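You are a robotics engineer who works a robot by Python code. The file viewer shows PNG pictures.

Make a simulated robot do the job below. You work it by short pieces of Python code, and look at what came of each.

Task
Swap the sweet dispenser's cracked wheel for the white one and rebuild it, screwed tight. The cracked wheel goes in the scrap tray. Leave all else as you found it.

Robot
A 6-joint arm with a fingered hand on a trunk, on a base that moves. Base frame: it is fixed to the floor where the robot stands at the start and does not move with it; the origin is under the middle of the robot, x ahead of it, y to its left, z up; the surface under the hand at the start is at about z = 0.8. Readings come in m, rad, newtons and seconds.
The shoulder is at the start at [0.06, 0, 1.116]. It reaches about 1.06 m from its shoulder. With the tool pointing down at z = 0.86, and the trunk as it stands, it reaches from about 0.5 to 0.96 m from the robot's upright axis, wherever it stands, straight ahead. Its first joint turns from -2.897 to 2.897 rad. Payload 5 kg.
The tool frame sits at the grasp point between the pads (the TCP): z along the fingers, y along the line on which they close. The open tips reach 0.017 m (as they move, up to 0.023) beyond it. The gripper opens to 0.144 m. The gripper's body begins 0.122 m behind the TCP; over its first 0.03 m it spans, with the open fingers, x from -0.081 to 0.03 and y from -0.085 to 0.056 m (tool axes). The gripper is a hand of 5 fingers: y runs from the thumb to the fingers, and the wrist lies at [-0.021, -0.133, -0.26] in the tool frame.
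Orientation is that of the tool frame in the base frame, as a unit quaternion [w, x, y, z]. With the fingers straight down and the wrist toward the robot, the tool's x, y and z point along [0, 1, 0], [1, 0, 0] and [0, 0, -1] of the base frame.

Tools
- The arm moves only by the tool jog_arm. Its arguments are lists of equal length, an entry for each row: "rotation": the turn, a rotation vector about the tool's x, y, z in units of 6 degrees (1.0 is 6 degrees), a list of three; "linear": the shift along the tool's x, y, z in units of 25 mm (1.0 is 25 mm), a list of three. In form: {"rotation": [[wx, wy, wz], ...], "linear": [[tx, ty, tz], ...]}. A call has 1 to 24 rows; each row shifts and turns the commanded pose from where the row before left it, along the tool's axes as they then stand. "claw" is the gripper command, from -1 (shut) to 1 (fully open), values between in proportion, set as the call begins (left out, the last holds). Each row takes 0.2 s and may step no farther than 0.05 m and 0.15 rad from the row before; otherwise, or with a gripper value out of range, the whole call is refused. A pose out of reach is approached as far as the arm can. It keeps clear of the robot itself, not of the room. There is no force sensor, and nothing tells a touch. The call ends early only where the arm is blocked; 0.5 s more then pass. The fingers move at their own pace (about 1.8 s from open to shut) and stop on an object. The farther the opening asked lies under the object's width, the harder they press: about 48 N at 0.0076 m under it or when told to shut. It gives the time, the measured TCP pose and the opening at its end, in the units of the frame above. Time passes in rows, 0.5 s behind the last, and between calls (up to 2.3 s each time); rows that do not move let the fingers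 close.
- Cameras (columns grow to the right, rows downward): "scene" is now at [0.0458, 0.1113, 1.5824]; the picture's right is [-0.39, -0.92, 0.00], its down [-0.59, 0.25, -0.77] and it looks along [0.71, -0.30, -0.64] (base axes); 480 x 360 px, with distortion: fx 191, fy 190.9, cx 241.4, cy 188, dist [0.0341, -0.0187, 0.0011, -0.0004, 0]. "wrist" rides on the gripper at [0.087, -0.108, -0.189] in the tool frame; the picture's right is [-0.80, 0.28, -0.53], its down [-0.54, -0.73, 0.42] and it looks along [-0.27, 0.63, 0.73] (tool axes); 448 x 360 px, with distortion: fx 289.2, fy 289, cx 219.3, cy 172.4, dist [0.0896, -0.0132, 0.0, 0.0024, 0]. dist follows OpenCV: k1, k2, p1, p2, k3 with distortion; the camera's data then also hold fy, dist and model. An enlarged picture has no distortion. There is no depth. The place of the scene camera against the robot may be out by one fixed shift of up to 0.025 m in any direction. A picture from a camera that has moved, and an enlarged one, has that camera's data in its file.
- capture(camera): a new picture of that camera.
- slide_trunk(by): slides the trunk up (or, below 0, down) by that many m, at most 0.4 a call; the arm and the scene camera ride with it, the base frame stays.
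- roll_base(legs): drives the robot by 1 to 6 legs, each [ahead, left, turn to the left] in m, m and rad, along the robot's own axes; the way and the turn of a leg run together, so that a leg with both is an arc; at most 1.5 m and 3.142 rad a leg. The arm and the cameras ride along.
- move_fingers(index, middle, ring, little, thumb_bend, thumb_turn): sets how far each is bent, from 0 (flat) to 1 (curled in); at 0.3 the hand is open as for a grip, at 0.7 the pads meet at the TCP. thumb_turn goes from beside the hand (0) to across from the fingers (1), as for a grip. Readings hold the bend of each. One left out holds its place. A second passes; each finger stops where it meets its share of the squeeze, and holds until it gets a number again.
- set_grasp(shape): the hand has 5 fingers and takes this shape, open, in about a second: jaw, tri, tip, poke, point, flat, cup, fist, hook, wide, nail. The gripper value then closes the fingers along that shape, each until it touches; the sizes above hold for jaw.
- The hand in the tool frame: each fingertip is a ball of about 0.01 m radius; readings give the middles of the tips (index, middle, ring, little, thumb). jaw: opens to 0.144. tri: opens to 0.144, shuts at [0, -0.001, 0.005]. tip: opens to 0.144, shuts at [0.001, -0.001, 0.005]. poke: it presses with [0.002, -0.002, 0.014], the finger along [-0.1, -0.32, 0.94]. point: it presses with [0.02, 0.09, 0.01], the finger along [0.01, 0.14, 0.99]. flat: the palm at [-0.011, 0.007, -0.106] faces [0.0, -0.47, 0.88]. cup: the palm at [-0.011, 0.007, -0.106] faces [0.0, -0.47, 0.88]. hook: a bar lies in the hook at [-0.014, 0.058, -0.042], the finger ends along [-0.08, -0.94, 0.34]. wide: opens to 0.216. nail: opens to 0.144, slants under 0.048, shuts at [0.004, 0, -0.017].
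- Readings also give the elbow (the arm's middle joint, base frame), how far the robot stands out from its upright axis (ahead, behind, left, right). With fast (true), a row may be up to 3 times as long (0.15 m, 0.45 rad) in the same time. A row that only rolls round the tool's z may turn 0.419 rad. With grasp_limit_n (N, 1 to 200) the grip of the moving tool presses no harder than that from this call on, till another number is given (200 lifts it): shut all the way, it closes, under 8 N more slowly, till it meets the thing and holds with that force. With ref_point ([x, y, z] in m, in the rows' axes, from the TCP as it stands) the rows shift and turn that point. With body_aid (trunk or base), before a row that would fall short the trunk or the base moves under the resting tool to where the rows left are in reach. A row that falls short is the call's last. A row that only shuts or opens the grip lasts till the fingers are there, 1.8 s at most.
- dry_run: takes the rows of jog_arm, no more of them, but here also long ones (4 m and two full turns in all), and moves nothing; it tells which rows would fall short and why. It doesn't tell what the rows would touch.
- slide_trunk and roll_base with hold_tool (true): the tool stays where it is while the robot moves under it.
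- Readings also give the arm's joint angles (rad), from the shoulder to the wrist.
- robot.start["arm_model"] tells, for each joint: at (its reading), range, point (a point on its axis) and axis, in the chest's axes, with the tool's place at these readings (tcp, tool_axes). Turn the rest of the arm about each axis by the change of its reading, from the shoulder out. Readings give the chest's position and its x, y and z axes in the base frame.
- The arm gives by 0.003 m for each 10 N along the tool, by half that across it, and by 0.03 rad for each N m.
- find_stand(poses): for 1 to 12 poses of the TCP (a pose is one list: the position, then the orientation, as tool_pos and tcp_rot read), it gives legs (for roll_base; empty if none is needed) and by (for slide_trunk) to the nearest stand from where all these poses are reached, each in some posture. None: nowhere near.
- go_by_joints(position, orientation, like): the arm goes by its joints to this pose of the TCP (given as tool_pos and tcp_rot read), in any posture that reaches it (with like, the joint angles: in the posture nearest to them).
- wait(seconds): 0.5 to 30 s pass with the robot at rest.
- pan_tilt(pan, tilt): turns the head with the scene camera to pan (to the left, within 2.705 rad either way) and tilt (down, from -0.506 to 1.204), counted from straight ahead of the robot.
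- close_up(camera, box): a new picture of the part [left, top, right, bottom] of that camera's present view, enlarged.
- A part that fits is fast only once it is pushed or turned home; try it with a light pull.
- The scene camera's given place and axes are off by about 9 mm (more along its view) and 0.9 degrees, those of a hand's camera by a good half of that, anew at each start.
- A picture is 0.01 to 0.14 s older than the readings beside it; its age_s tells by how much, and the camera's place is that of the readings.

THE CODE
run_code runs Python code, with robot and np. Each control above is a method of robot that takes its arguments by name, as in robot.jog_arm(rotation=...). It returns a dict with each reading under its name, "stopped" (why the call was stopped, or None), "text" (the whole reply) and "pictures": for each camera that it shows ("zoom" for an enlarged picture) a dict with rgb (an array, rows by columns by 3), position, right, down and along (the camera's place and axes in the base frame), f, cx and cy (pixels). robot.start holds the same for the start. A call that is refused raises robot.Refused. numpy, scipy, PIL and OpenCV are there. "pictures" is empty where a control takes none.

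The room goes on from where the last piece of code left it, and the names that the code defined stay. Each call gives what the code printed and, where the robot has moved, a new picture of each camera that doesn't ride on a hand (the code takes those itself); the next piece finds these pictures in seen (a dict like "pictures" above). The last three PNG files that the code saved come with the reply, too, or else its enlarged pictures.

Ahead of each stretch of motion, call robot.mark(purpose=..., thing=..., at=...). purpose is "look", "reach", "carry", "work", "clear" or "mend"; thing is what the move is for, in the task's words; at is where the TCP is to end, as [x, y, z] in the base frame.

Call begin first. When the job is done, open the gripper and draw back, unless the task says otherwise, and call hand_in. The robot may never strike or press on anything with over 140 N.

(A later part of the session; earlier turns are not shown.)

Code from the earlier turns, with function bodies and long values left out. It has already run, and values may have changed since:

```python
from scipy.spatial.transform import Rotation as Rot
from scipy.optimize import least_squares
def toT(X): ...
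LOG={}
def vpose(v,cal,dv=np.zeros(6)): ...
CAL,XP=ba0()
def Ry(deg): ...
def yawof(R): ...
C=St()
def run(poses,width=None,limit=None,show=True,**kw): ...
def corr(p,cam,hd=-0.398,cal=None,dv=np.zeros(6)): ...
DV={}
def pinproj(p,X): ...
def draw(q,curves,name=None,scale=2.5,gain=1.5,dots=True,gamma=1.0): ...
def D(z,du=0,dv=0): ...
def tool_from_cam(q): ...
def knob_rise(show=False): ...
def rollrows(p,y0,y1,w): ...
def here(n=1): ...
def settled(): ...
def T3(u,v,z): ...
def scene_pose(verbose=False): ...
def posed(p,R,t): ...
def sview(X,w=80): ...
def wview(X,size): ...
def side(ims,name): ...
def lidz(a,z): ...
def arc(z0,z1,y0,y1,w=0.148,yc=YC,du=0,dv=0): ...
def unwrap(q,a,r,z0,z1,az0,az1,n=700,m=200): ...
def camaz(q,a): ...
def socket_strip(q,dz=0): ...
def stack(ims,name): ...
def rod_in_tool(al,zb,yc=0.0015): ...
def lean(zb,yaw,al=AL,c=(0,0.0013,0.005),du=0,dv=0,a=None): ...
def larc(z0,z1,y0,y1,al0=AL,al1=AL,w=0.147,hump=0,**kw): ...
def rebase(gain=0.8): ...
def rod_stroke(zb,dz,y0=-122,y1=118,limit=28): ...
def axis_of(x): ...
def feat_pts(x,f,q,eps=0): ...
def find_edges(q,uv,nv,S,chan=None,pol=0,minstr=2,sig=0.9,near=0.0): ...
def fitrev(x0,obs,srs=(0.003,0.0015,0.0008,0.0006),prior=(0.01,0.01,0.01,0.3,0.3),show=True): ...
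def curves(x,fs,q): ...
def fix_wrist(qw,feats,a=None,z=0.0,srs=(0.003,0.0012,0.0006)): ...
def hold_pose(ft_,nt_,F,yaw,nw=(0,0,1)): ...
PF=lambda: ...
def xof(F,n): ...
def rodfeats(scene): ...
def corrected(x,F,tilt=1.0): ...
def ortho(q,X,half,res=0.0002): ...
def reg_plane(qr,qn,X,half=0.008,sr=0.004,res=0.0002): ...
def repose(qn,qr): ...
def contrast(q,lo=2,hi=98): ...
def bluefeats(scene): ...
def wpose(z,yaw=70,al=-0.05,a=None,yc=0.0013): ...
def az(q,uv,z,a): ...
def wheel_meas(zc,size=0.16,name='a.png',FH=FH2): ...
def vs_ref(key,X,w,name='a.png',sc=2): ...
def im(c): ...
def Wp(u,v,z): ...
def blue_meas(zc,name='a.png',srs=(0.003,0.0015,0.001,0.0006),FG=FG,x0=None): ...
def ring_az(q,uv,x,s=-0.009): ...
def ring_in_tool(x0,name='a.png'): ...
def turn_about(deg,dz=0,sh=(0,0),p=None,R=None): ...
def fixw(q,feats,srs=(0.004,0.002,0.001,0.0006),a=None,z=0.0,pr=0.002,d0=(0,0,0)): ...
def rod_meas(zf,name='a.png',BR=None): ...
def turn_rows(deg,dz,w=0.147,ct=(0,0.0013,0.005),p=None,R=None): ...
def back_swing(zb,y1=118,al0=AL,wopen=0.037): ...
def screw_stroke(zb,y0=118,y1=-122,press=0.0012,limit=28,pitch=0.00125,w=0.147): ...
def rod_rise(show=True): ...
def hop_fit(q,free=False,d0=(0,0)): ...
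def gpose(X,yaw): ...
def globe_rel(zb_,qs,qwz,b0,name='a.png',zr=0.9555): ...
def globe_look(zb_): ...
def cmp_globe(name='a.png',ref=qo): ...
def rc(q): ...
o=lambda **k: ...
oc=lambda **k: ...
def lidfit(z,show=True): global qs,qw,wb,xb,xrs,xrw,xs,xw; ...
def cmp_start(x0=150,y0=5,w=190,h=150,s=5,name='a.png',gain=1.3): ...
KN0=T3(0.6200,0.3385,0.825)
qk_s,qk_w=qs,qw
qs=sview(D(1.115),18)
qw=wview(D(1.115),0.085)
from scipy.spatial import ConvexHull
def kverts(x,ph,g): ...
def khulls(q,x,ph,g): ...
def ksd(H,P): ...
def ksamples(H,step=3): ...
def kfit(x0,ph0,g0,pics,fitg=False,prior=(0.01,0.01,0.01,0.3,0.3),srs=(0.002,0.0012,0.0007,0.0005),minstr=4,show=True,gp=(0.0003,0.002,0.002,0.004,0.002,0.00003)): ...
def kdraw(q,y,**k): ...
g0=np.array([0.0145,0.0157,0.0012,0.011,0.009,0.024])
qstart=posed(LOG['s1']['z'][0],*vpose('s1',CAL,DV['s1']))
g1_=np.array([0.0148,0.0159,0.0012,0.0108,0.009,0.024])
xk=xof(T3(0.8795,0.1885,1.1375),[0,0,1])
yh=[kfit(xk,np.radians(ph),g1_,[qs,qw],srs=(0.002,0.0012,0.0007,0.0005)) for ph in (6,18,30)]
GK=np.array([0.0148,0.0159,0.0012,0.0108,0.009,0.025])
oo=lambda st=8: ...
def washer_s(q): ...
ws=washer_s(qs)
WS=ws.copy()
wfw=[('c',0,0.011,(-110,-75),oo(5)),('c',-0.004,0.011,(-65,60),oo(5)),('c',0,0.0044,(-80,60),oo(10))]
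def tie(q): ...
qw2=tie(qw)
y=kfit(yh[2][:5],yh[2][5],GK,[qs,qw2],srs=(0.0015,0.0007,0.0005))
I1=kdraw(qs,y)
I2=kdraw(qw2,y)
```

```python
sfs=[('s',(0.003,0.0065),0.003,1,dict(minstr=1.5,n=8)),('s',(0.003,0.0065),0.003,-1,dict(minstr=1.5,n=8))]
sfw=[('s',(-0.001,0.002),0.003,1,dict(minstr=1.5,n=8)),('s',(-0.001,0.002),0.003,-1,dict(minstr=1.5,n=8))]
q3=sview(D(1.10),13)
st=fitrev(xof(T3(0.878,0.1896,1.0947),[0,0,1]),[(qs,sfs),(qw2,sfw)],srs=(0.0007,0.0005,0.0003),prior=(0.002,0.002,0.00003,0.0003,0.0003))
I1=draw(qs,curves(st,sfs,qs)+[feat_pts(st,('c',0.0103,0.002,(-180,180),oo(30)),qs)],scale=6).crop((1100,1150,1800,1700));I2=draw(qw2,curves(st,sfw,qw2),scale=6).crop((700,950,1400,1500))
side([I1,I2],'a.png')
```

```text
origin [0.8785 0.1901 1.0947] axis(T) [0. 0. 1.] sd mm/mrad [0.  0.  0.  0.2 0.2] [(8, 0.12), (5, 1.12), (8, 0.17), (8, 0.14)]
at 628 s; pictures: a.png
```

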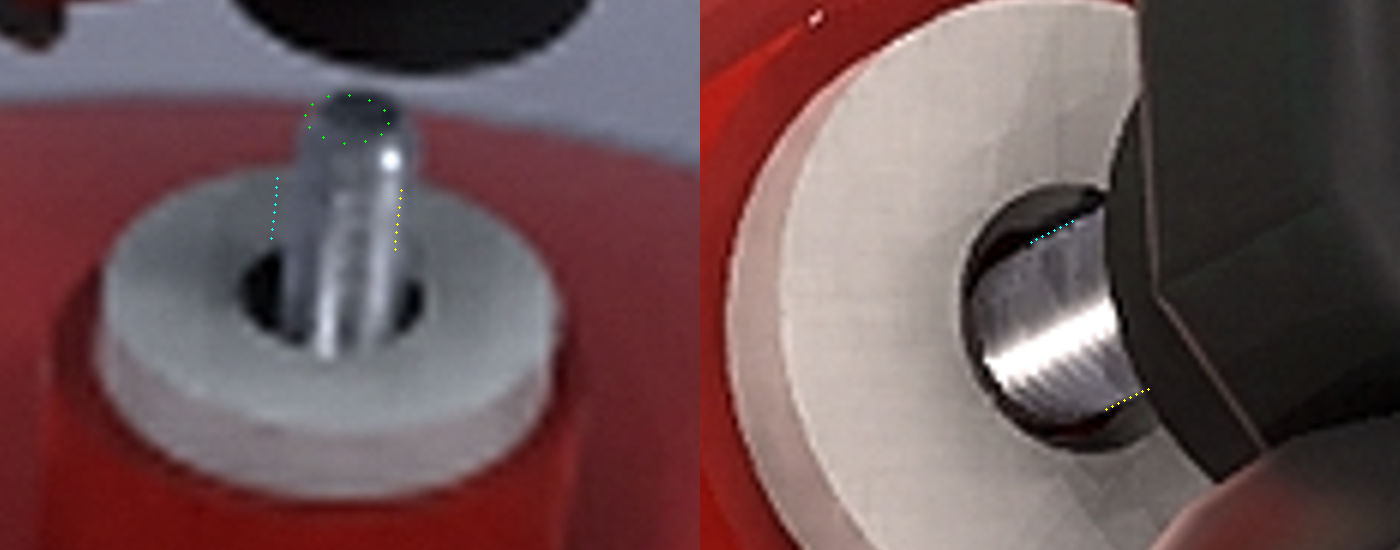

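```python
STUD=T3(0.8781,0.1895,1.105)
xx=xof(y[:3]-0.025*axis_of(y[:5]),axis_of(y[:5]))
p,R=corrected(xx,STUD+[0,0,0.002],0.7)
run([(p+[0,0,0.004],R),(p+[0,0,0.0012],R),(p,R)])
def kmeas(ztop,ph=None,tie_=True):
    global qs,qw2,y
    qs=sview(D(1.112),18); qw=wview(D(1.112),0.085)
    ws=washer_s(qs); qs=dict(qs); d=WS[:3]-ws[:3]; qs['position']=qs['position']+d
    qw2=tie(qw) if tie_ else qw
    y=kfit(xof(np.r_[STUD[:2],ztop],[0,0,1]),y[5] if ph is None else ph,GK,[qs,qw2],srs=(0.002,0.0012,0.0007,0.0005))
    print('foot - stud mm',np.round(toT(y[:3]-0.025*axis_of(y[:5])-STUD)*1e3,1),'knob in tool',np.round(C.R.T@(y[:3]-C.p)*1e3,1))
    side([kdraw(qs,y),kdraw(qw2,y)],'a.png')
kmeas(1.132)
```

```text
t 630.0 cmdT [0.8763 0.1926 1.1291] yaw 96.0 err mm(T) [-0.2 -1.1  0.9] rot mrad(T) [ 1.1  1.2 -0.8] w 0.0217 bend [0.65, 0.66, 1.0, 1.0, 0.62, 1.0] q [0.066, 0.723, 0.0, 0.857, -0.044, 2.053, -2.396] chestz 1.1159
origin [0.8783 0.19   1.0947] axis(T) [ 0. -0.  1.] sd mm/mrad [0.1 0.  0.  0.2 0.2] [(16, 0.1), (18, 0.08), (9, 0.24)]
origin [0.8789 0.1896 1.0947] axis(T) [-0. -0.  1.] sd mm/mrad [0.  0.  0.  0.2 0.2] [(5, 0.07), (22, 0.04), (9, 0.16)]
tie mm [-0.6  0.4 -0. ]
top [0.8767 0.1897 1.1313] foot [0.8769 0.1897 1.1063] axis [-0.0083  0.0012  1.    ] ph 27.7 sd [0.  0.1 0.  3.8 2. ] g [14.8 15.9  1.2 10.8  9.  25. ] [(76, 0.18), (104, 0.24)]
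foot - stud mm [-1.2  0.2  1.3] knob in tool [-0.  -3.  -2.3]
at 630 s; pictures: scene, a.png
```

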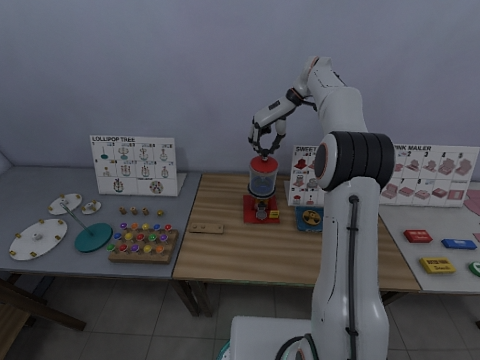

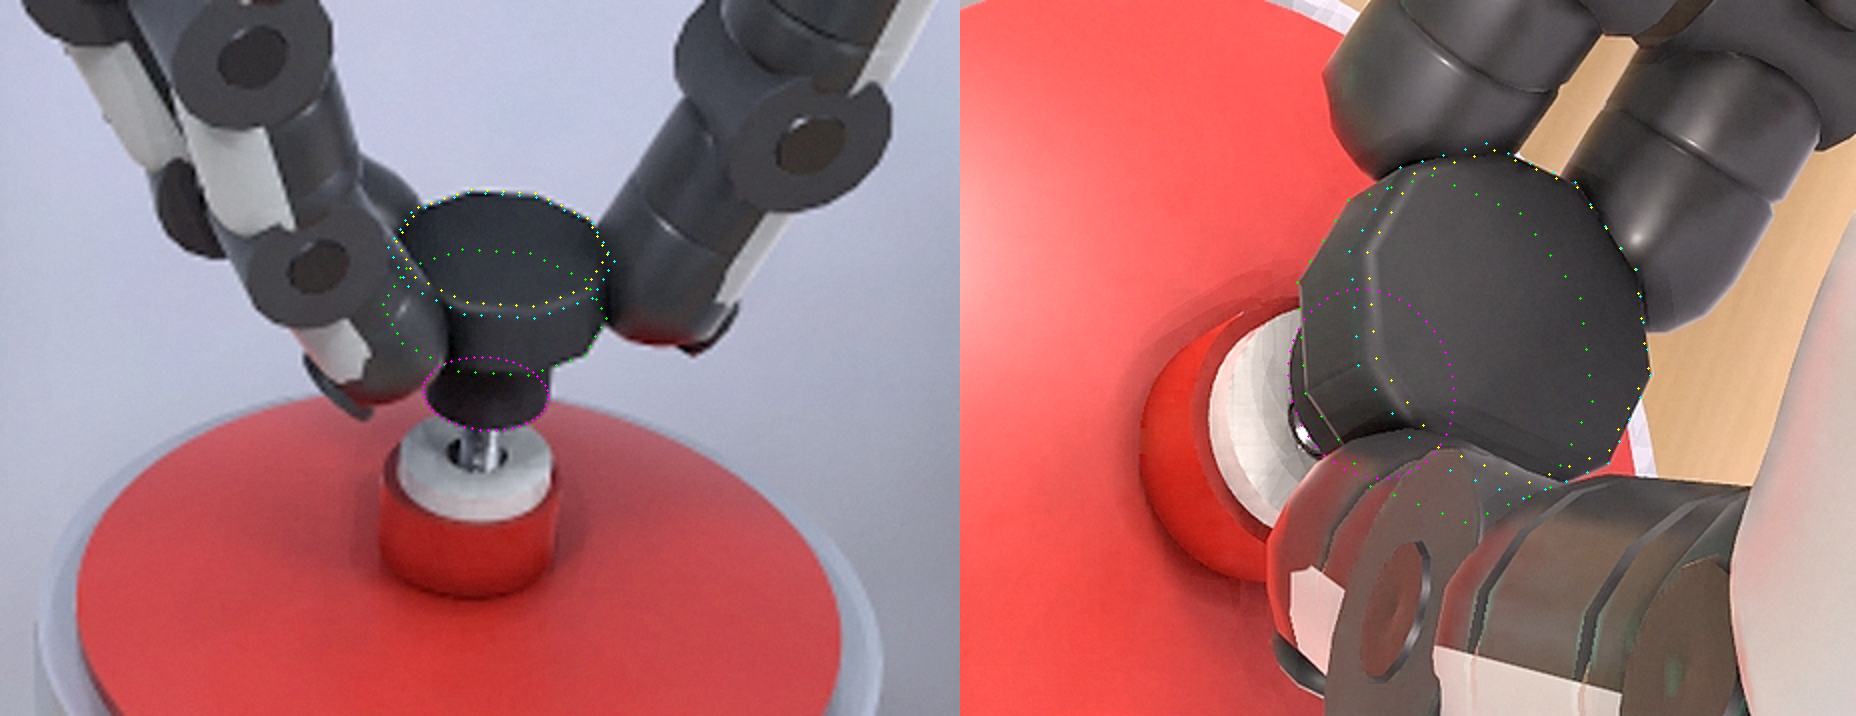

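```python
p=C.p+T3(0.0011,-0.0001,0)-T3(0,0,0);R=C.R
run([(p,R)]+[(p+[0,0,-dz],R) for dz in (0.001,0.003,0.0045)])
kmeas(1.1268)
```

```text
t 631.0 cmdT [0.8774 0.1925 1.1246] yaw 96.0 err mm(T) [ 0.7 -2.4 -0.5] rot mrad(T) [-0.8  0.7 -0.8] w 0.0217 bend [0.65, 0.66, 1.0, 1.0, 0.62, 1.0] q [0.065, 0.726, 0.0, 0.864, -0.038, 2.04, -2.395] chestz 1.1158
origin [0.8783 0.19   1.0947] axis(T) [-0.  0.  1.] sd mm/mrad [0.1 0.  0.  0.2 0.2] [(11, 0.17), (18, 0.07), (10, 0.56)]
origin [0.8783 0.1884 1.0947] axis(T) [-0. -0.  1.] sd mm/mrad [0.  0.  0.  0.2 0.2] [(3, 0.06), (21, 0.04), (5, 0.65)]
tie mm [-0.2  1.3  0.6]
top [0.8776 0.1902 1.1263] foot [0.8778 0.19   1.1013] axis [-0.0103  0.0079  0.9999] ph 27.5 sd [0.  0.1 0.  3.5 1.9] g [14.8 15.9  1.2 10.8  9.  25. ] [(74, 0.16), (107, 0.15)]
foot - stud mm [-0.3  0.5 -3.7] knob in tool [ 0.1 -2.3 -1.7]
at 631 s; pictures: scene, a.png
```

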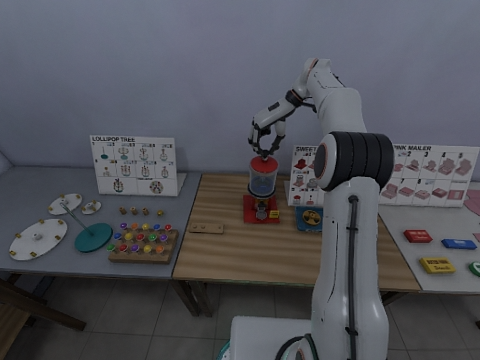

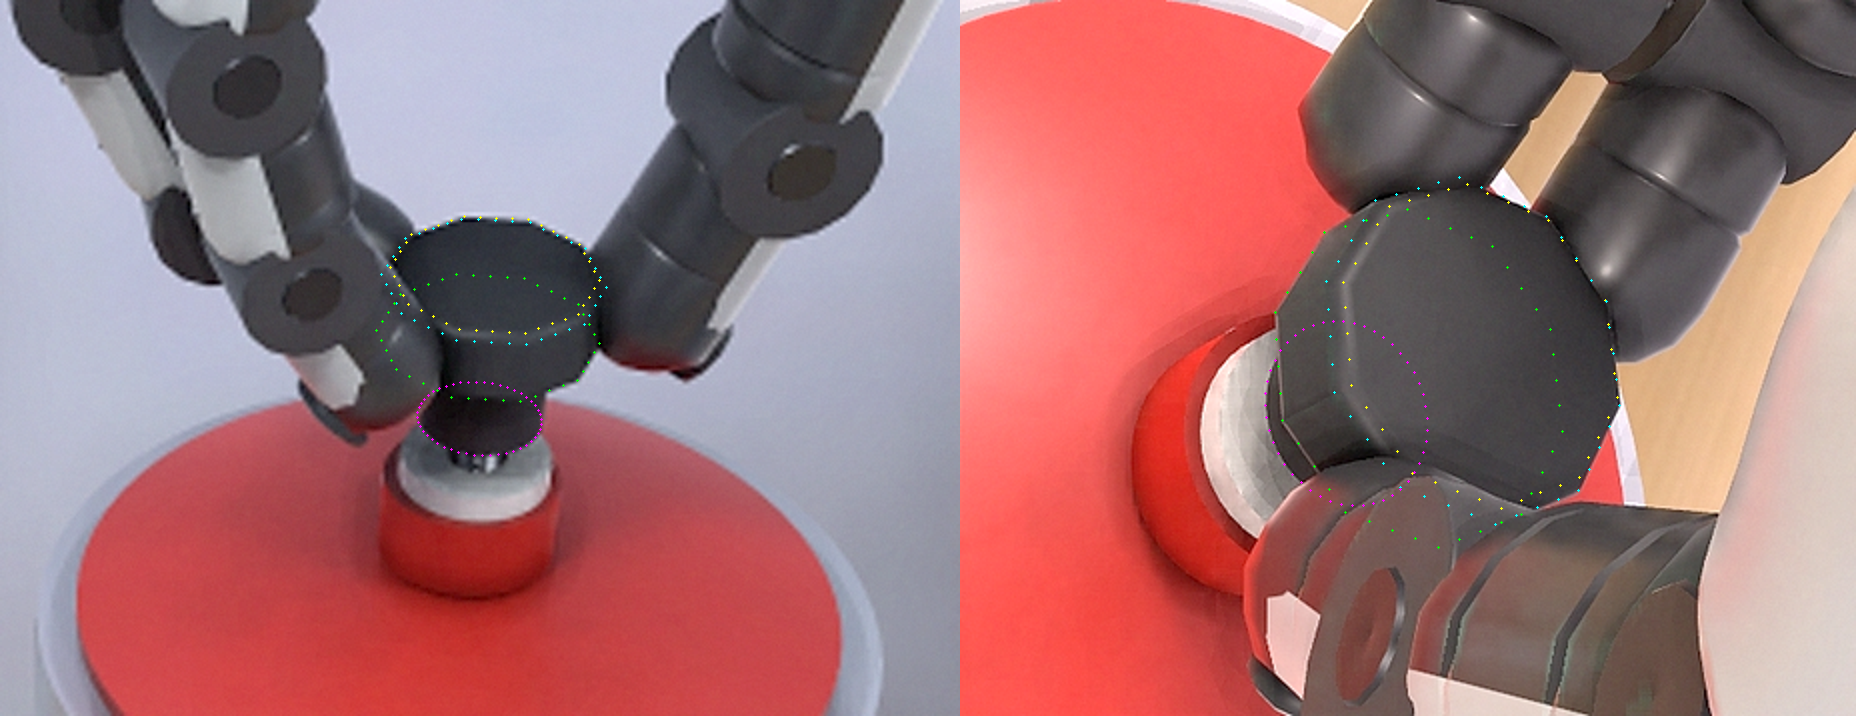

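```python
p=C.p+T3(0.0002,-0.0004,0)-T3(0,0,0);R=C.R
run([(p+[0,0,-dz],R) for dz in (0.001,0.0026,0.0035)])
kmeas(1.1238)
```

```text
t 631.8 cmdT [0.8776 0.1921 1.1211] yaw 96.0 err mm(T) [ 0.1 -1.1  1.9] rot mrad(T) [ 1.1  1.2 -0.8] w 0.0216 bend [0.65, 0.66, 1.0, 1.0, 0.62, 1.0] q [0.066, 0.728, 0.0, 0.867, -0.035, 2.035, -2.396] chestz 1.1158
origin [0.8784 0.1902 1.0947] axis(T) [-0.  0.  1.] sd mm/mrad [0.1 0.  0.  0.2 0.2] [(10, 0.21), (18, 0.12), (5, 1.1)]
origin [0.8796 0.1893 1.0947] axis(T) [-0. -0.  1.] sd mm/mrad [0.  0.  0.  0.2 0.2] [(1, 0.55), (21, 0.06), (5, 0.74)]
tie mm [-1.3  0.7 -0.1]
top [0.8781 0.1897 1.1234] foot [0.8782 0.1896 1.0984] axis [-0.0011  0.0035  1.    ] ph 27.6 sd [0.  0.  0.  2.7 2. ] g [14.8 15.9  1.2 10.8  9.  25. ] [(62, 0.22), (104, 0.15)]
foot - stud mm [ 0.1  0.1 -6.6] knob in tool [-0.3 -2.5 -2.4]
at 632 s; pictures: scene, a.png
```

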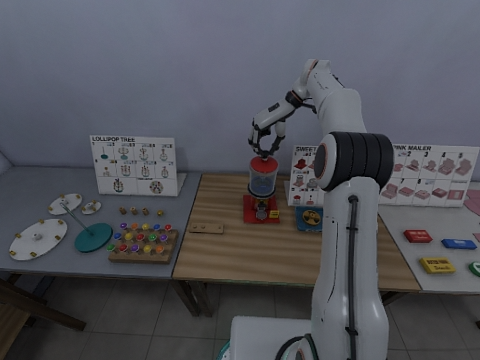

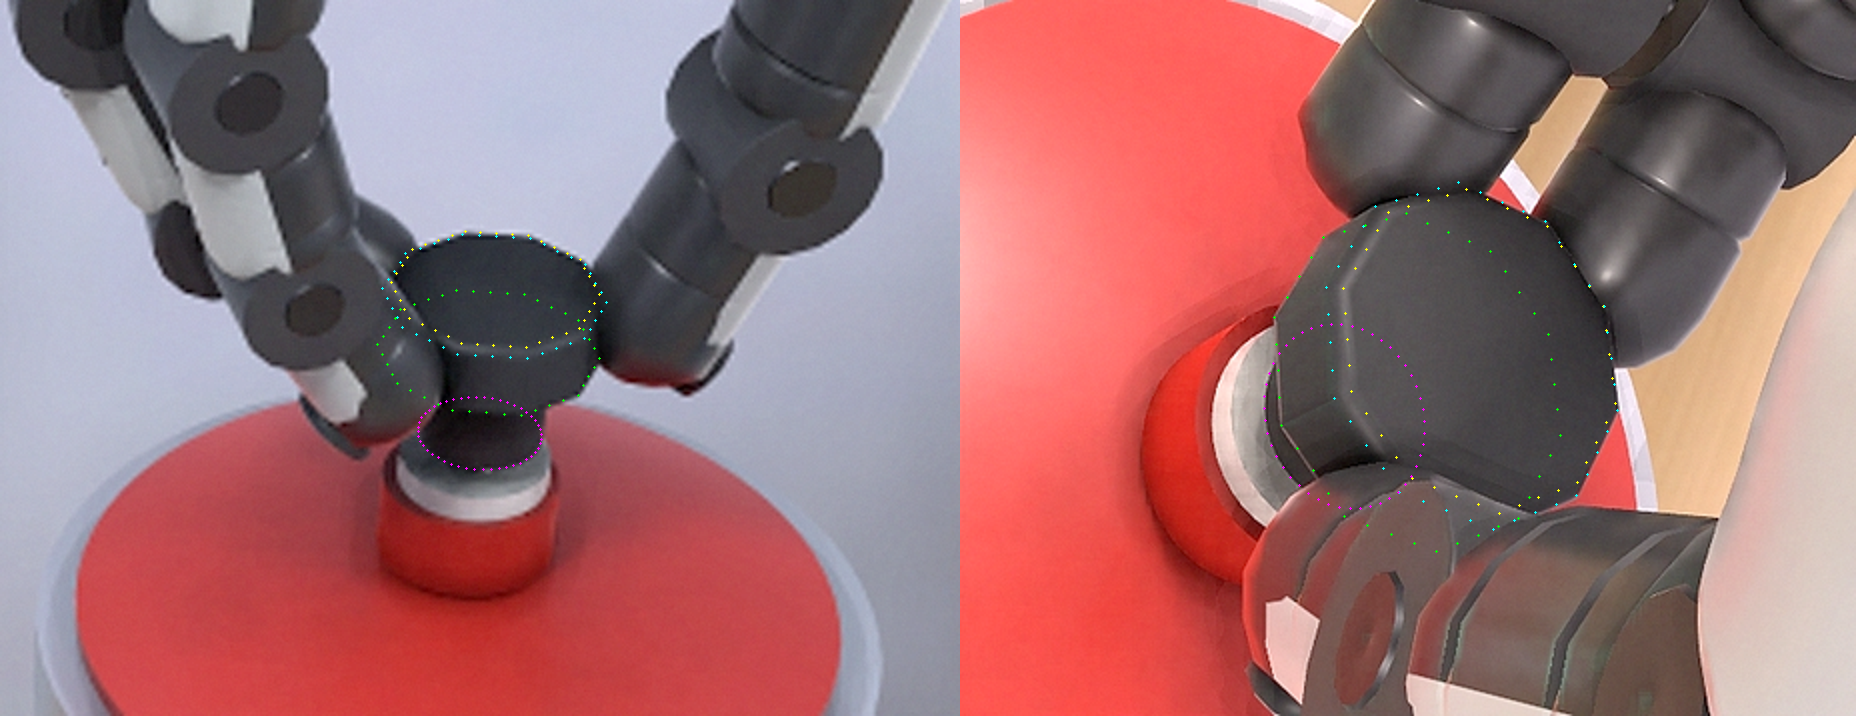

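```python
robot.mark(purpose='work',thing="dispenser's knob",at=[float(a) for a in D(1.1175)])
P=turn_rows(-186,-0.0012,ct=(-0.0003,-0.0021,0.0));print(len(P))
run(P)
pt,Rr=settled()
qw=wview(D(1.112),0.085); qs=sview(D(1.112),18)
side([draw(qs,[],scale=2,gain=1.8,gamma=0.8),draw(qw,[],scale=2,gain=1.8,gamma=0.8)],'a.png')
```

```text
24
t 637.0 cmdT [0.8784 0.188  1.1199] yaw -90.0 err mm(T) [1.3 0.5 3.1] rot mrad(T) [-4.  -6.3  0.3] w 0.0222 bend [0.67, 0.66, 1.0, 1.0, 0.62, 1.0] q [-0.346, 0.635, 0.0, 1.021, -1.34, 2.103, 1.19] chestz 1.1156
settled err mm [-0.5  0.2  1.3] mrad [-6.2 -5.5 -1.4]
at 637 s; pictures: scene, a.png
```

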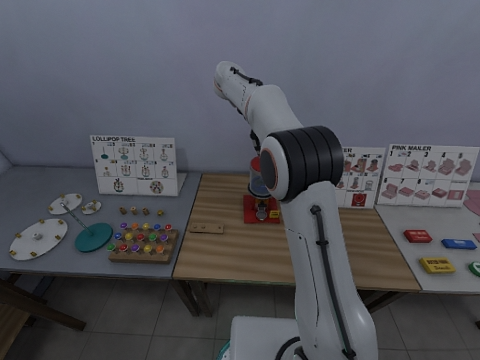

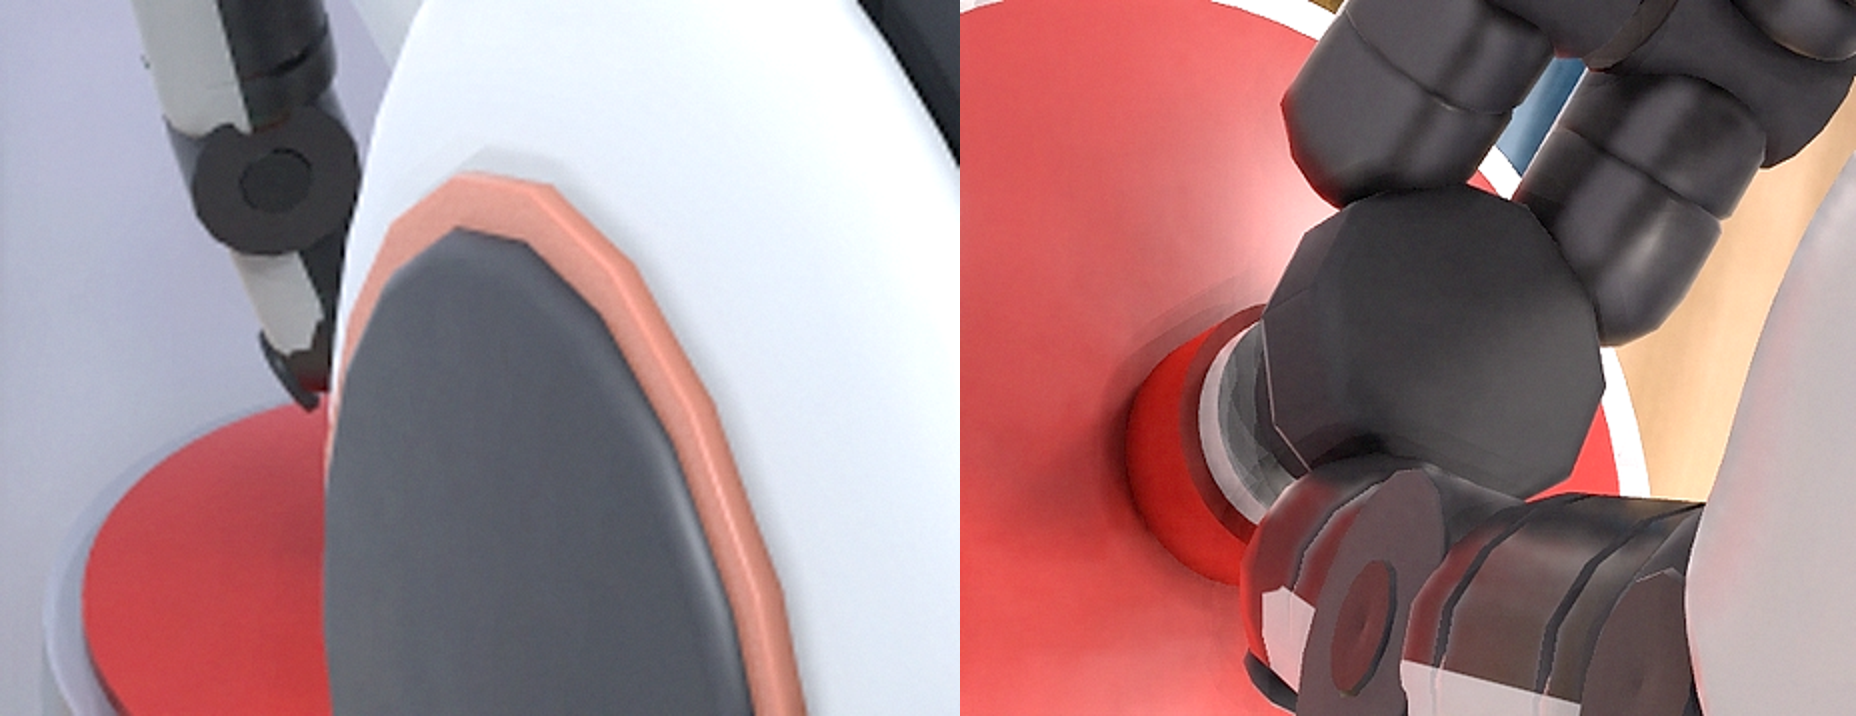

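```python
def back(z,y0=98,du=0.0,dv=0.0):
    yy=yawof(C.R)
    run(here()+[(D(z,du,dv),Ry(yy))]+rollrows(D(z,du,dv),yy,y0,0.28),width=0.05)
def kfree(ztop):
    global qs,y
    scene_pose(); qs=sview(D(1.112),18)
    ws=fitrev(WS,[(qs,[('c',-0.004,0.011,(-70,70),oo())])],srs=(0.001,0.0006,0.0004),prior=(0.01,0.01,0.00003,0.0003,0.0003),show=False)
    print('washer shift mm',np.round(toT(ws[:3]-WS[:3])*1e3,2))
    best=None
    for ph in (0,12,24):
        yy=kfit(xof(T3(0.8781,0.1897,ztop),[0,0,1]),np.radians(ph),GK,[qs],prior=(0.00003,0.002,0.01,0.0003,0.0003),srs=(0.0015,0.001,0.0005),show=False)
        U,N=ksamples(khulls(qs,yy[:5],yy[5],yy[6:]));e=find_edges(qs,U,N,2,chan=(1,0,0),pol=1,minstr=4);e=e[np.isfinite(e[:,0])]
        sc=np.sum(np.exp(-(ksd(khulls(qs,yy[:5],yy[5],yy[6:]),e)/0.3)**2))
        if best is None or sc>best[0]: best=(sc,yy)
    y=best[1];print('knob top',toT(y[:3]),'phase %.1f'%(np.degrees(y[5])%36),'score %.0f'%best[0]);kdraw(qs,y).save('a.png')
back(1.1205)
kfree(1.123)
print(knob_rise())
```

```text
t 641.9 cmdT [0.8779 0.1903 1.1205] yaw 98.0 err mm(T) [-0.3 -1.3  1.1] rot mrad(T) [-4.2 -7.4  4.7] w 0.0507 bend [0.56, 0.56, 0.95, 0.96, 0.56, 1.0] q [0.063, 0.735, 0.0, 0.855, -0.059, 2.056, -2.44] chestz 1.1158
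washer shift mm [ 0.11 -0.08  0.  ]
knob top [0.8782 0.1893 1.1228] phase 24.5 score 67
ref [0.685 0.01 ] knob (0.98, -4.42, 0.989) rise mm 3.89 lid (-0.69, -0.62, 0.995) socket (0.48, 0.35, 0.973) base (0.19, 0.11, 0.997)
3.8859649122807016
at 642 s; pictures: scene, a.png
```

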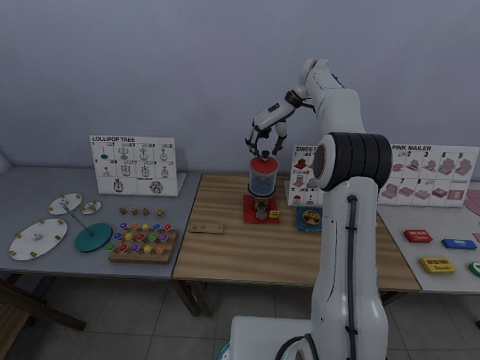

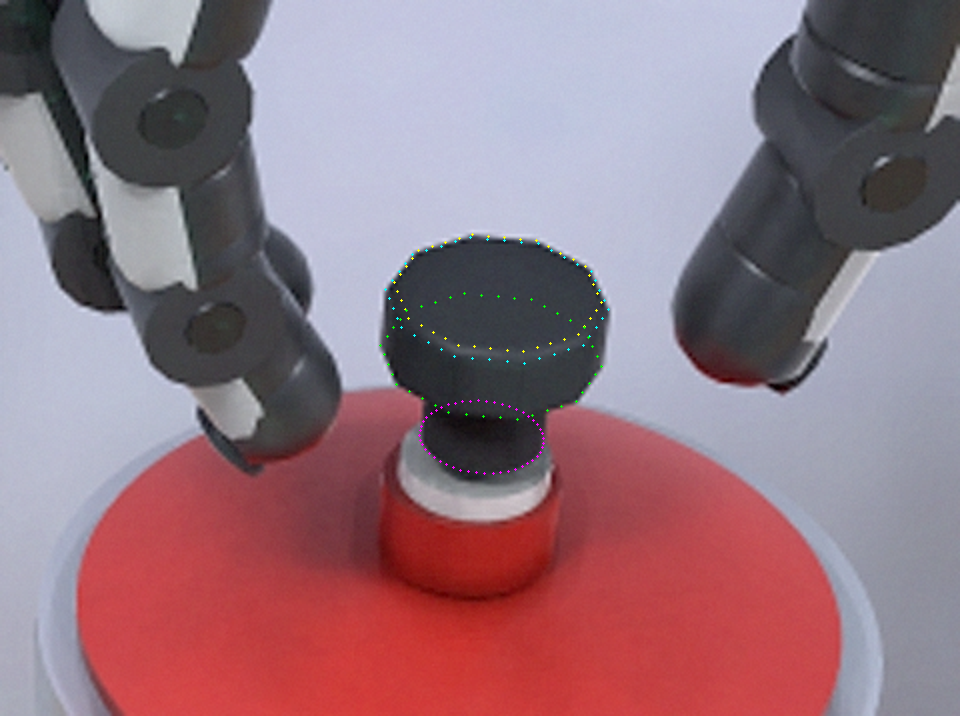

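```python
def fwd(z0,dz,y1=-90,limit=25,w=0.2,du=0.0002,dv=-0.0004):
    y0=yawof(C.R); P=rollrows(D(z0+dz,du,dv),y0,y1,w)
    run(here()+[(D(z0+dz,du,dv),Ry(y0))]+P,width=0.0,limit=limit)
for k in range(2):
    z=y[2]-0.0022
    fwd(z,-0.0005); back(z-0.0006,du=0.0002,dv=-0.0004); kfree(y[2]-0.0005); knob_rise()
```

```text
t 647.3 cmdT [0.8781 0.1899 1.1201] yaw -90.0 err mm(T) [ 0.5 -0.   0.5] rot mrad(T) [-3.1 -4.7 -1.6] w 0.0216 bend [0.65, 0.66, 1.0, 1.0, 0.63, 1.0] q [-0.342, 0.639, 0.0, 1.014, -1.332, 2.11, 1.18] chestz 1.116
t 652.2 cmdT [0.8781 0.1899 1.12  ] yaw 98.0 err mm(T) [ 0.3 -1.6  1.5] rot mrad(T) [0.  0.  2.7] w 0.0496 bend [0.56, 0.56, 0.95, 0.96, 0.56, 1.0] q [0.065, 0.74, 0.0, 0.848, -0.061, 2.063, -2.442] chestz 1.1153
washer shift mm [ 0.07 -0.01  0.  ]
knob top [0.8782 0.1894 1.1223] phase 20.5 score 71
ref [0.68 0.  ] knob (0.73, -3.78, 0.995) rise mm 3.32 lid (-0.66, -0.75, 0.995) socket (0.45, 0.24, 0.977) base (0.21, 0.09, 0.997)
t 657.5 cmdT [0.8781 0.1899 1.1196] yaw -90.0 err mm(T) [ 0.4 -0.3  0.2] rot mrad(T) [ 0.4 -2.  -6. ] w 0.0205 bend [0.65, 0.65, 1.0, 1.0, 0.63, 1.0] q [-0.342, 0.644, 0.0, 1.007, -1.337, 2.121, 1.175] chestz 1.1158
t 662.3 cmdT [0.8781 0.1899 1.1195] yaw 98.0 err mm(T) [ 1.4 -1.6  0. ] rot mrad(T) [-2.8 -4.9 -1.5] w 0.0487 bend [0.56, 0.56, 0.95, 0.96, 0.56, 1.0] q [0.065, 0.735, 0.0, 0.859, -0.054, 2.051, -2.436] chestz 1.1162
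washer shift mm [ 0.12 -0.11  0.  ]
knob top [0.8783 0.1893 1.1218] phase 14.4 score 66
ref [ 0.685  -0.0125] knob (0.93, -3.05, 0.999) rise mm 2.66 lid (-0.69, -0.68, 0.995) socket (0.49, 0.31, 0.972) base (0.19, 0.06, 0.997)
at 662 s; pictures: scene, a.png
```

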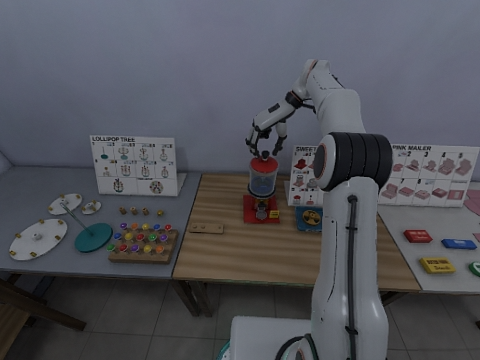

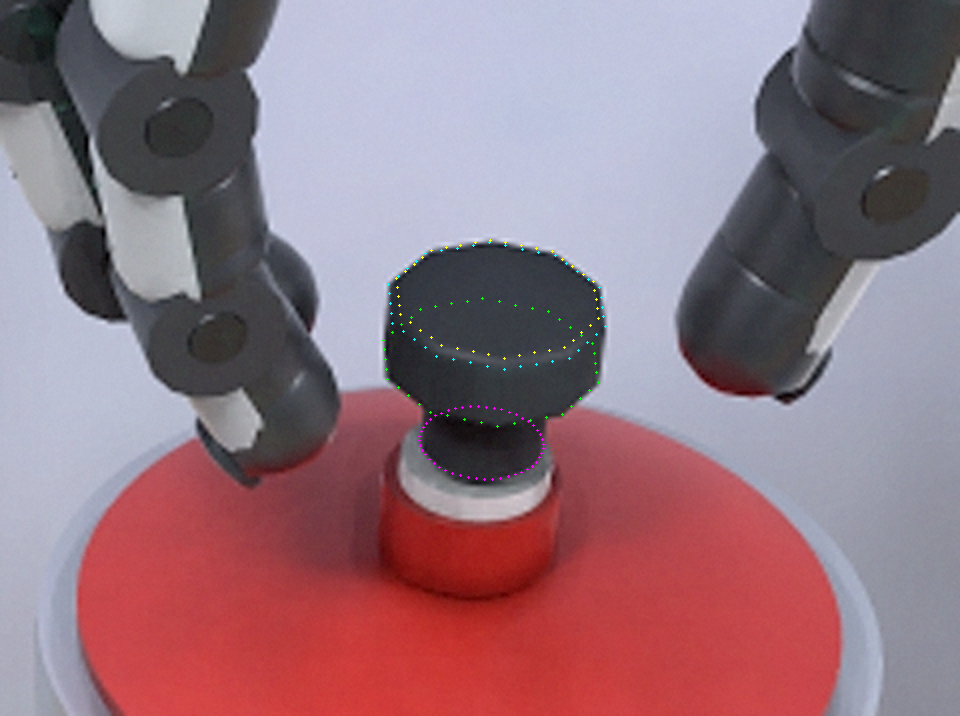

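```python
for k in range(3):
    z=y[2]-0.0022
    fwd(z,-0.0005); back(z-0.0006,du=0.0002,dv=-0.0004); kfree(y[2]-0.0005); knob_rise()
```

```text
t 667.8 cmdT [0.8781 0.1899 1.1191] yaw -90.0 err mm(T) [-0.3 -1.   0.2] rot mrad(T) [-3.1 -4.7  0.3] w 0.0197 bend [0.65, 0.65, 1.0, 1.0, 0.63, 1.0] q [-0.342, 0.635, 0.0, 1.023, -1.328, 2.1, 1.189] chestz 1.1162
t 672.7 cmdT [0.8781 0.1899 1.119 ] yaw 98.0 err mm(T) [ 0.3 -1.4  0.9] rot mrad(T) [-0.5  1.9  0.8] w 0.0492 bend [0.55, 0.56, 0.95, 0.96, 0.56, 1.0] q [0.063, 0.742, 0.0, 0.85, -0.061, 2.059, -2.438] chestz 1.1162
washer shift mm [ 0.1  -0.23  0.  ]
knob top [0.8783 0.1892 1.1212] phase 4.4 score 60
ref [0.7425 0.0025] knob (2.11, -2.36, 0.989) rise mm 2.07 lid (-0.62, -0.71, 0.994) socket (0.6, 0.14, 0.977) base (0.2, 0.06, 0.997)
t 678.1 cmdT [0.8781 0.1899 1.1185] yaw -90.0 err mm(T) [ 1.4 -0.1 -1.5] rot mrad(T) [-7.  -5.5 -1.6] w 0.0196 bend [0.65, 0.65, 1.0, 1.0, 0.63, 1.0] q [-0.344, 0.637, 0.0, 1.023, -1.332, 2.101, 1.194] chestz 1.115
t 683.2 cmdT [0.8781 0.1899 1.1184] yaw 98.0 err mm(T) [ 0.5 -1.8  0.8] rot mrad(T) [-0.5  1.9  0.8] w 0.0506 bend [0.56, 0.56, 0.95, 0.96, 0.55, 1.0] q [0.065, 0.742, 0.0, 0.852, -0.059, 2.059, -2.44] chestz 1.115
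washer shift mm [ 0.14 -0.12  0.  ]
knob top [0.8783 0.1893 1.1207] phase 0.4 score 64
ref [ 0.71  -0.025] knob (0.49, -1.89, 0.992) rise mm 1.64 lid (-0.6, -0.83, 0.993) socket (0.57, 0.06, 0.979) base (0.21, 0.03, 0.997)
t 688.8 cmdT [0.8781 0.1899 1.118 ] yaw -90.0 err mm(T) [ 0.8 -2.  -0.7] rot mrad(T) [-1.6 -2.4 -6. ] w 0.0213 bend [0.66, 0.65, 1.0, 1.0, 0.62, 1.0] q [-0.342, 0.641, 0.0, 1.018, -1.332, 2.107, 1.187] chestz 1.1149
t 693.9 cmdT [0.8781 0.1899 1.1179] yaw 98.0 err mm(T) [ 0.8 -2.4 -0.6] rot mrad(T) [ 0.9  4.4 -3.5] w 0.0494 bend [0.56, 0.56, 0.95, 0.96, 0.56, 1.0] q [0.065, 0.744, 0.0, 0.85, -0.058, 2.059, -2.436] chestz 1.1159
washer shift mm [ 0.18 -0.21  0.  ]
knob top [0.8783 0.1892 1.1202] phase 30.7 score 68
ref [0.76   0.0075] knob (0.59, -1.18, 0.994) rise mm 1.04 lid (-0.29, 0.69, 0.994) socket (0.65, 0.1, 0.98) base (0.22, 0.06, 0.996)
at 694 s; pictures: scene, a.png
```

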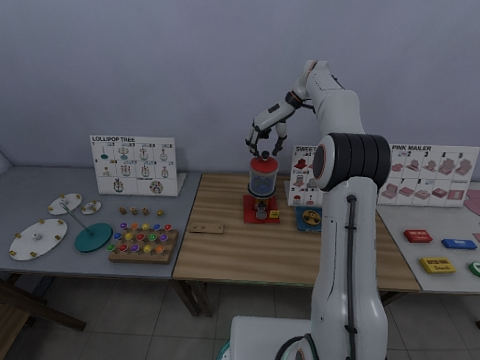

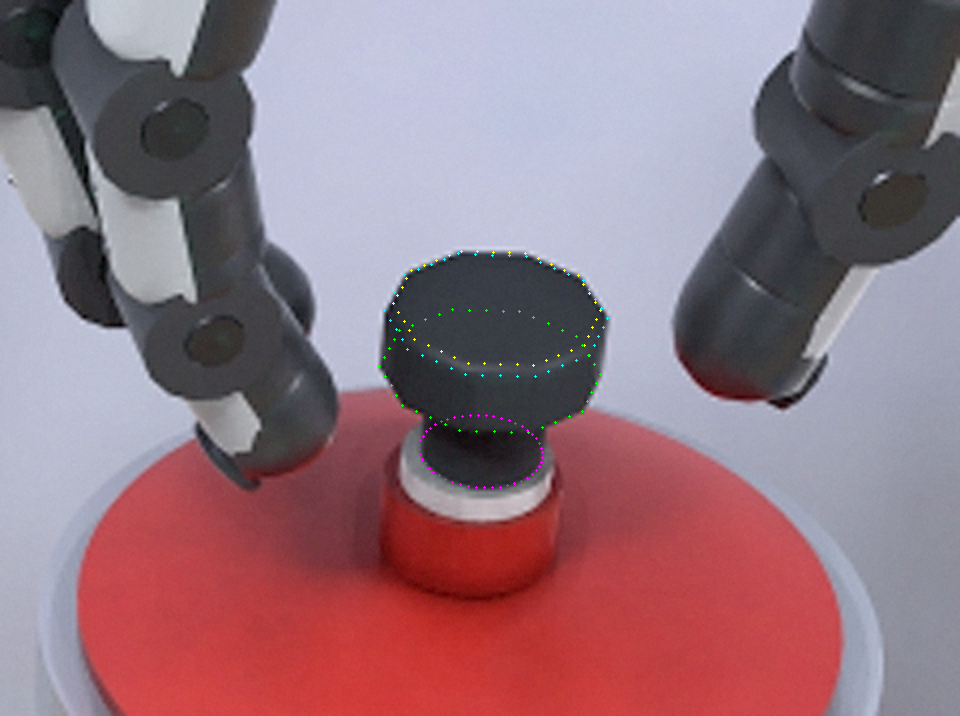

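```python
z=y[2]-0.0022
fwd(z,-0.0005,limit=28,w=0.18)
qw_end=wview(D(1.112),0.085)
back(z-0.0006,du=0.0002,dv=-0.0004); kfree(y[2]-0.0005); knob_rise()
A1,B1=cmp_start(x0=205,y0=10,w=85,h=90,s=10,name='b.png',gain=1.6)
```

```text
t 699.9 cmdT [0.8781 0.1899 1.1175] yaw -90.0 err mm(T) [ 0.9  0.5 -0.4] rot mrad(T) [-1.2 -4.3  0.3] w 0.0203 bend [0.65, 0.65, 1.0, 1.0, 0.62, 1.0] q [-0.342, 0.639, 0.0, 1.021, -1.326, 2.1, 1.189] chestz 1.1152
t 704.8 cmdT [0.8781 0.1899 1.1174] yaw 98.0 err mm(T) [ 1.3 -0.2  0.8] rot mrad(T) [ 3.  -3.3  2.7] w 0.0516 bend [0.56, 0.56, 0.95, 0.96, 0.55, 1.0] q [0.063, 0.74, 0.0, 0.855, -0.056, 2.056, -2.442] chestz 1.115
washer shift mm [ 0.11 -0.18  0.  ]
knob top [0.8783 0.1892 1.1197] phase 24.7 score 73
ref [ 0.6925 -0.035 ] knob (0.49, -0.58, 0.989) rise mm 0.48 lid (-0.61, -0.8, 0.993) socket (0.57, 0.08, 0.978) base (0.23, 0.04, 0.997)
at 705 s; pictures: scene, a.png, b.png
```

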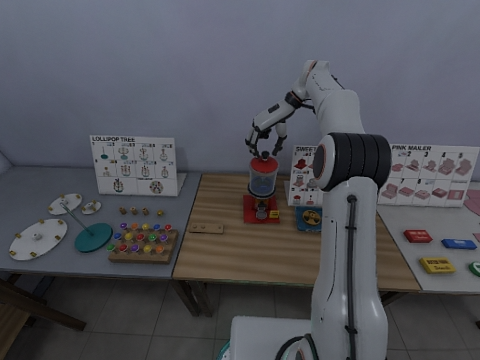

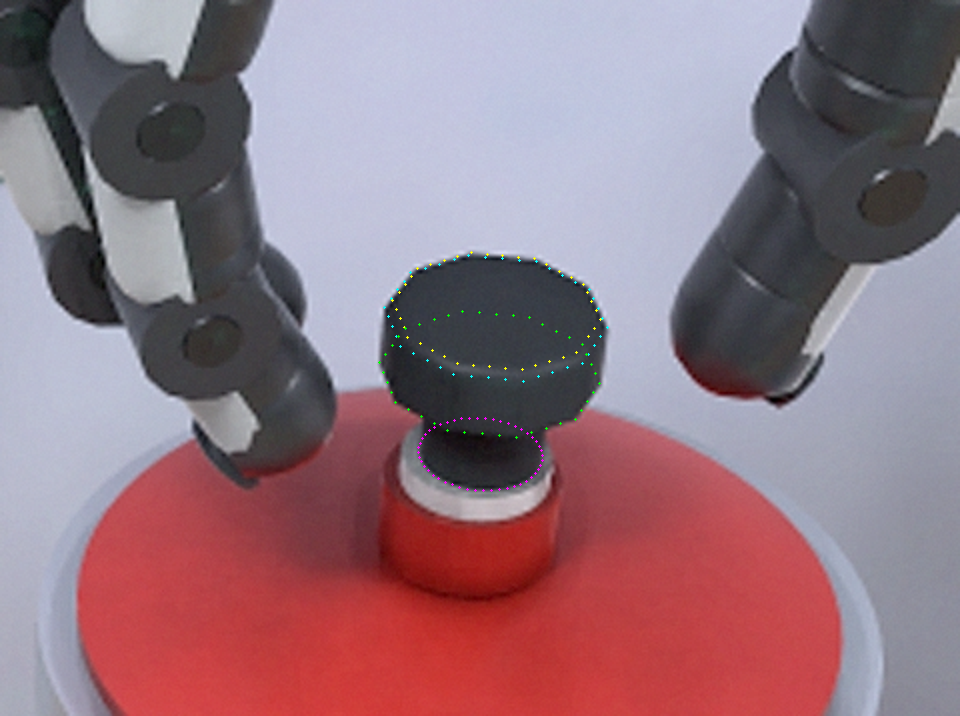

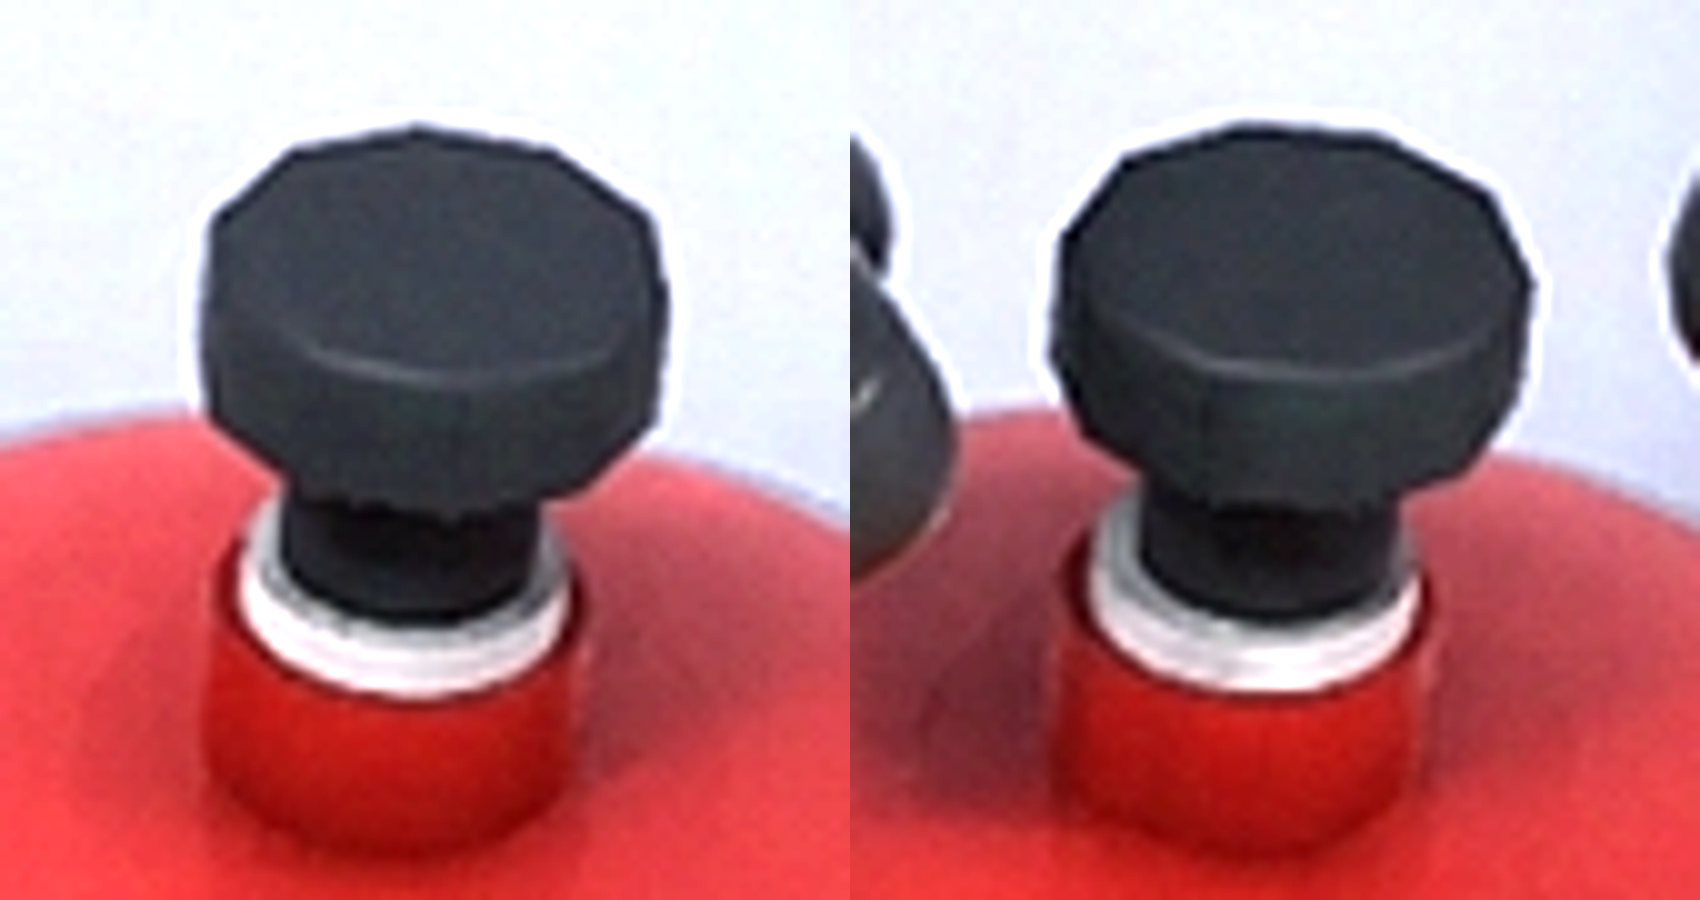

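```python
ZK=1.1174
def kw(ph_guess):
    global y,qw
    full=robot.capture(camera='wrist')['pictures']['wrist']; pt,Rr=tool_from_cam(corr(full,'wrist'))
    qw=wview(D(1.114),0.07)
    best=None
    for d in (-12,0,12):
        yy=kfit(xof(T3(0.8782,0.1895,1.1196),[0,0,1]),np.radians(ph_guess+d),GK,[qw],prior=(0.003,0.003,0.0005,0.002,0.002),srs=(0.002,0.0012,0.0006,0.0004),show=False,minstr=2.5)
        U,N=ksamples(khulls(qw,yy[:5],yy[5],yy[6:]));e=find_edges(qw,U,N,2,chan=(1,0,0),pol=1,minstr=2.5);e=e[np.isfinite(e[:,0])]
        sc=np.sum(np.exp(-(ksd(khulls(qw,yy[:5],yy[5],yy[6:]),e)/0.4)**2))
        if best is None or sc>best[0]: best=(sc,yy)
    y=best[1];ph=np.degrees(y[5]);ph=ph_guess+((ph-ph_guess+18)%36-18)
    print('knob phase %.1f (free would be %.1f) score %.0f  windup mrad(cam) %.1f'%(ph,ph_guess,best[0],Rot.from_matrix(Rr@C.R.T).as_rotvec()[2]*1e3),toT(y[:3]))
    return ph
PH=24.7
fwd(ZK,-0.0001,y1=48,limit=38,w=0.15)
PH=kw(PH-50); kdraw(qw,y).save('a.png')
```

```text
t 708.3 cmdT [0.8781 0.1899 1.1173] yaw 48.0 err mm(T) [-0.9 -0.5 -1. ] rot mrad(T) [1.  5.9 5.2] w 0.0182 bend [0.65, 0.65, 1.0, 1.0, 0.64, 1.0] q [0.049, 0.353, 0.0, 1.449, 0.276, 1.161, -1.443] chestz 1.1158
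knob phase -20.7 (free would be -25.3) score 82  windup mrad(cam) 1.9 [0.8788 0.1886 1.1182]
at 708 s; pictures: scene, a.png
```

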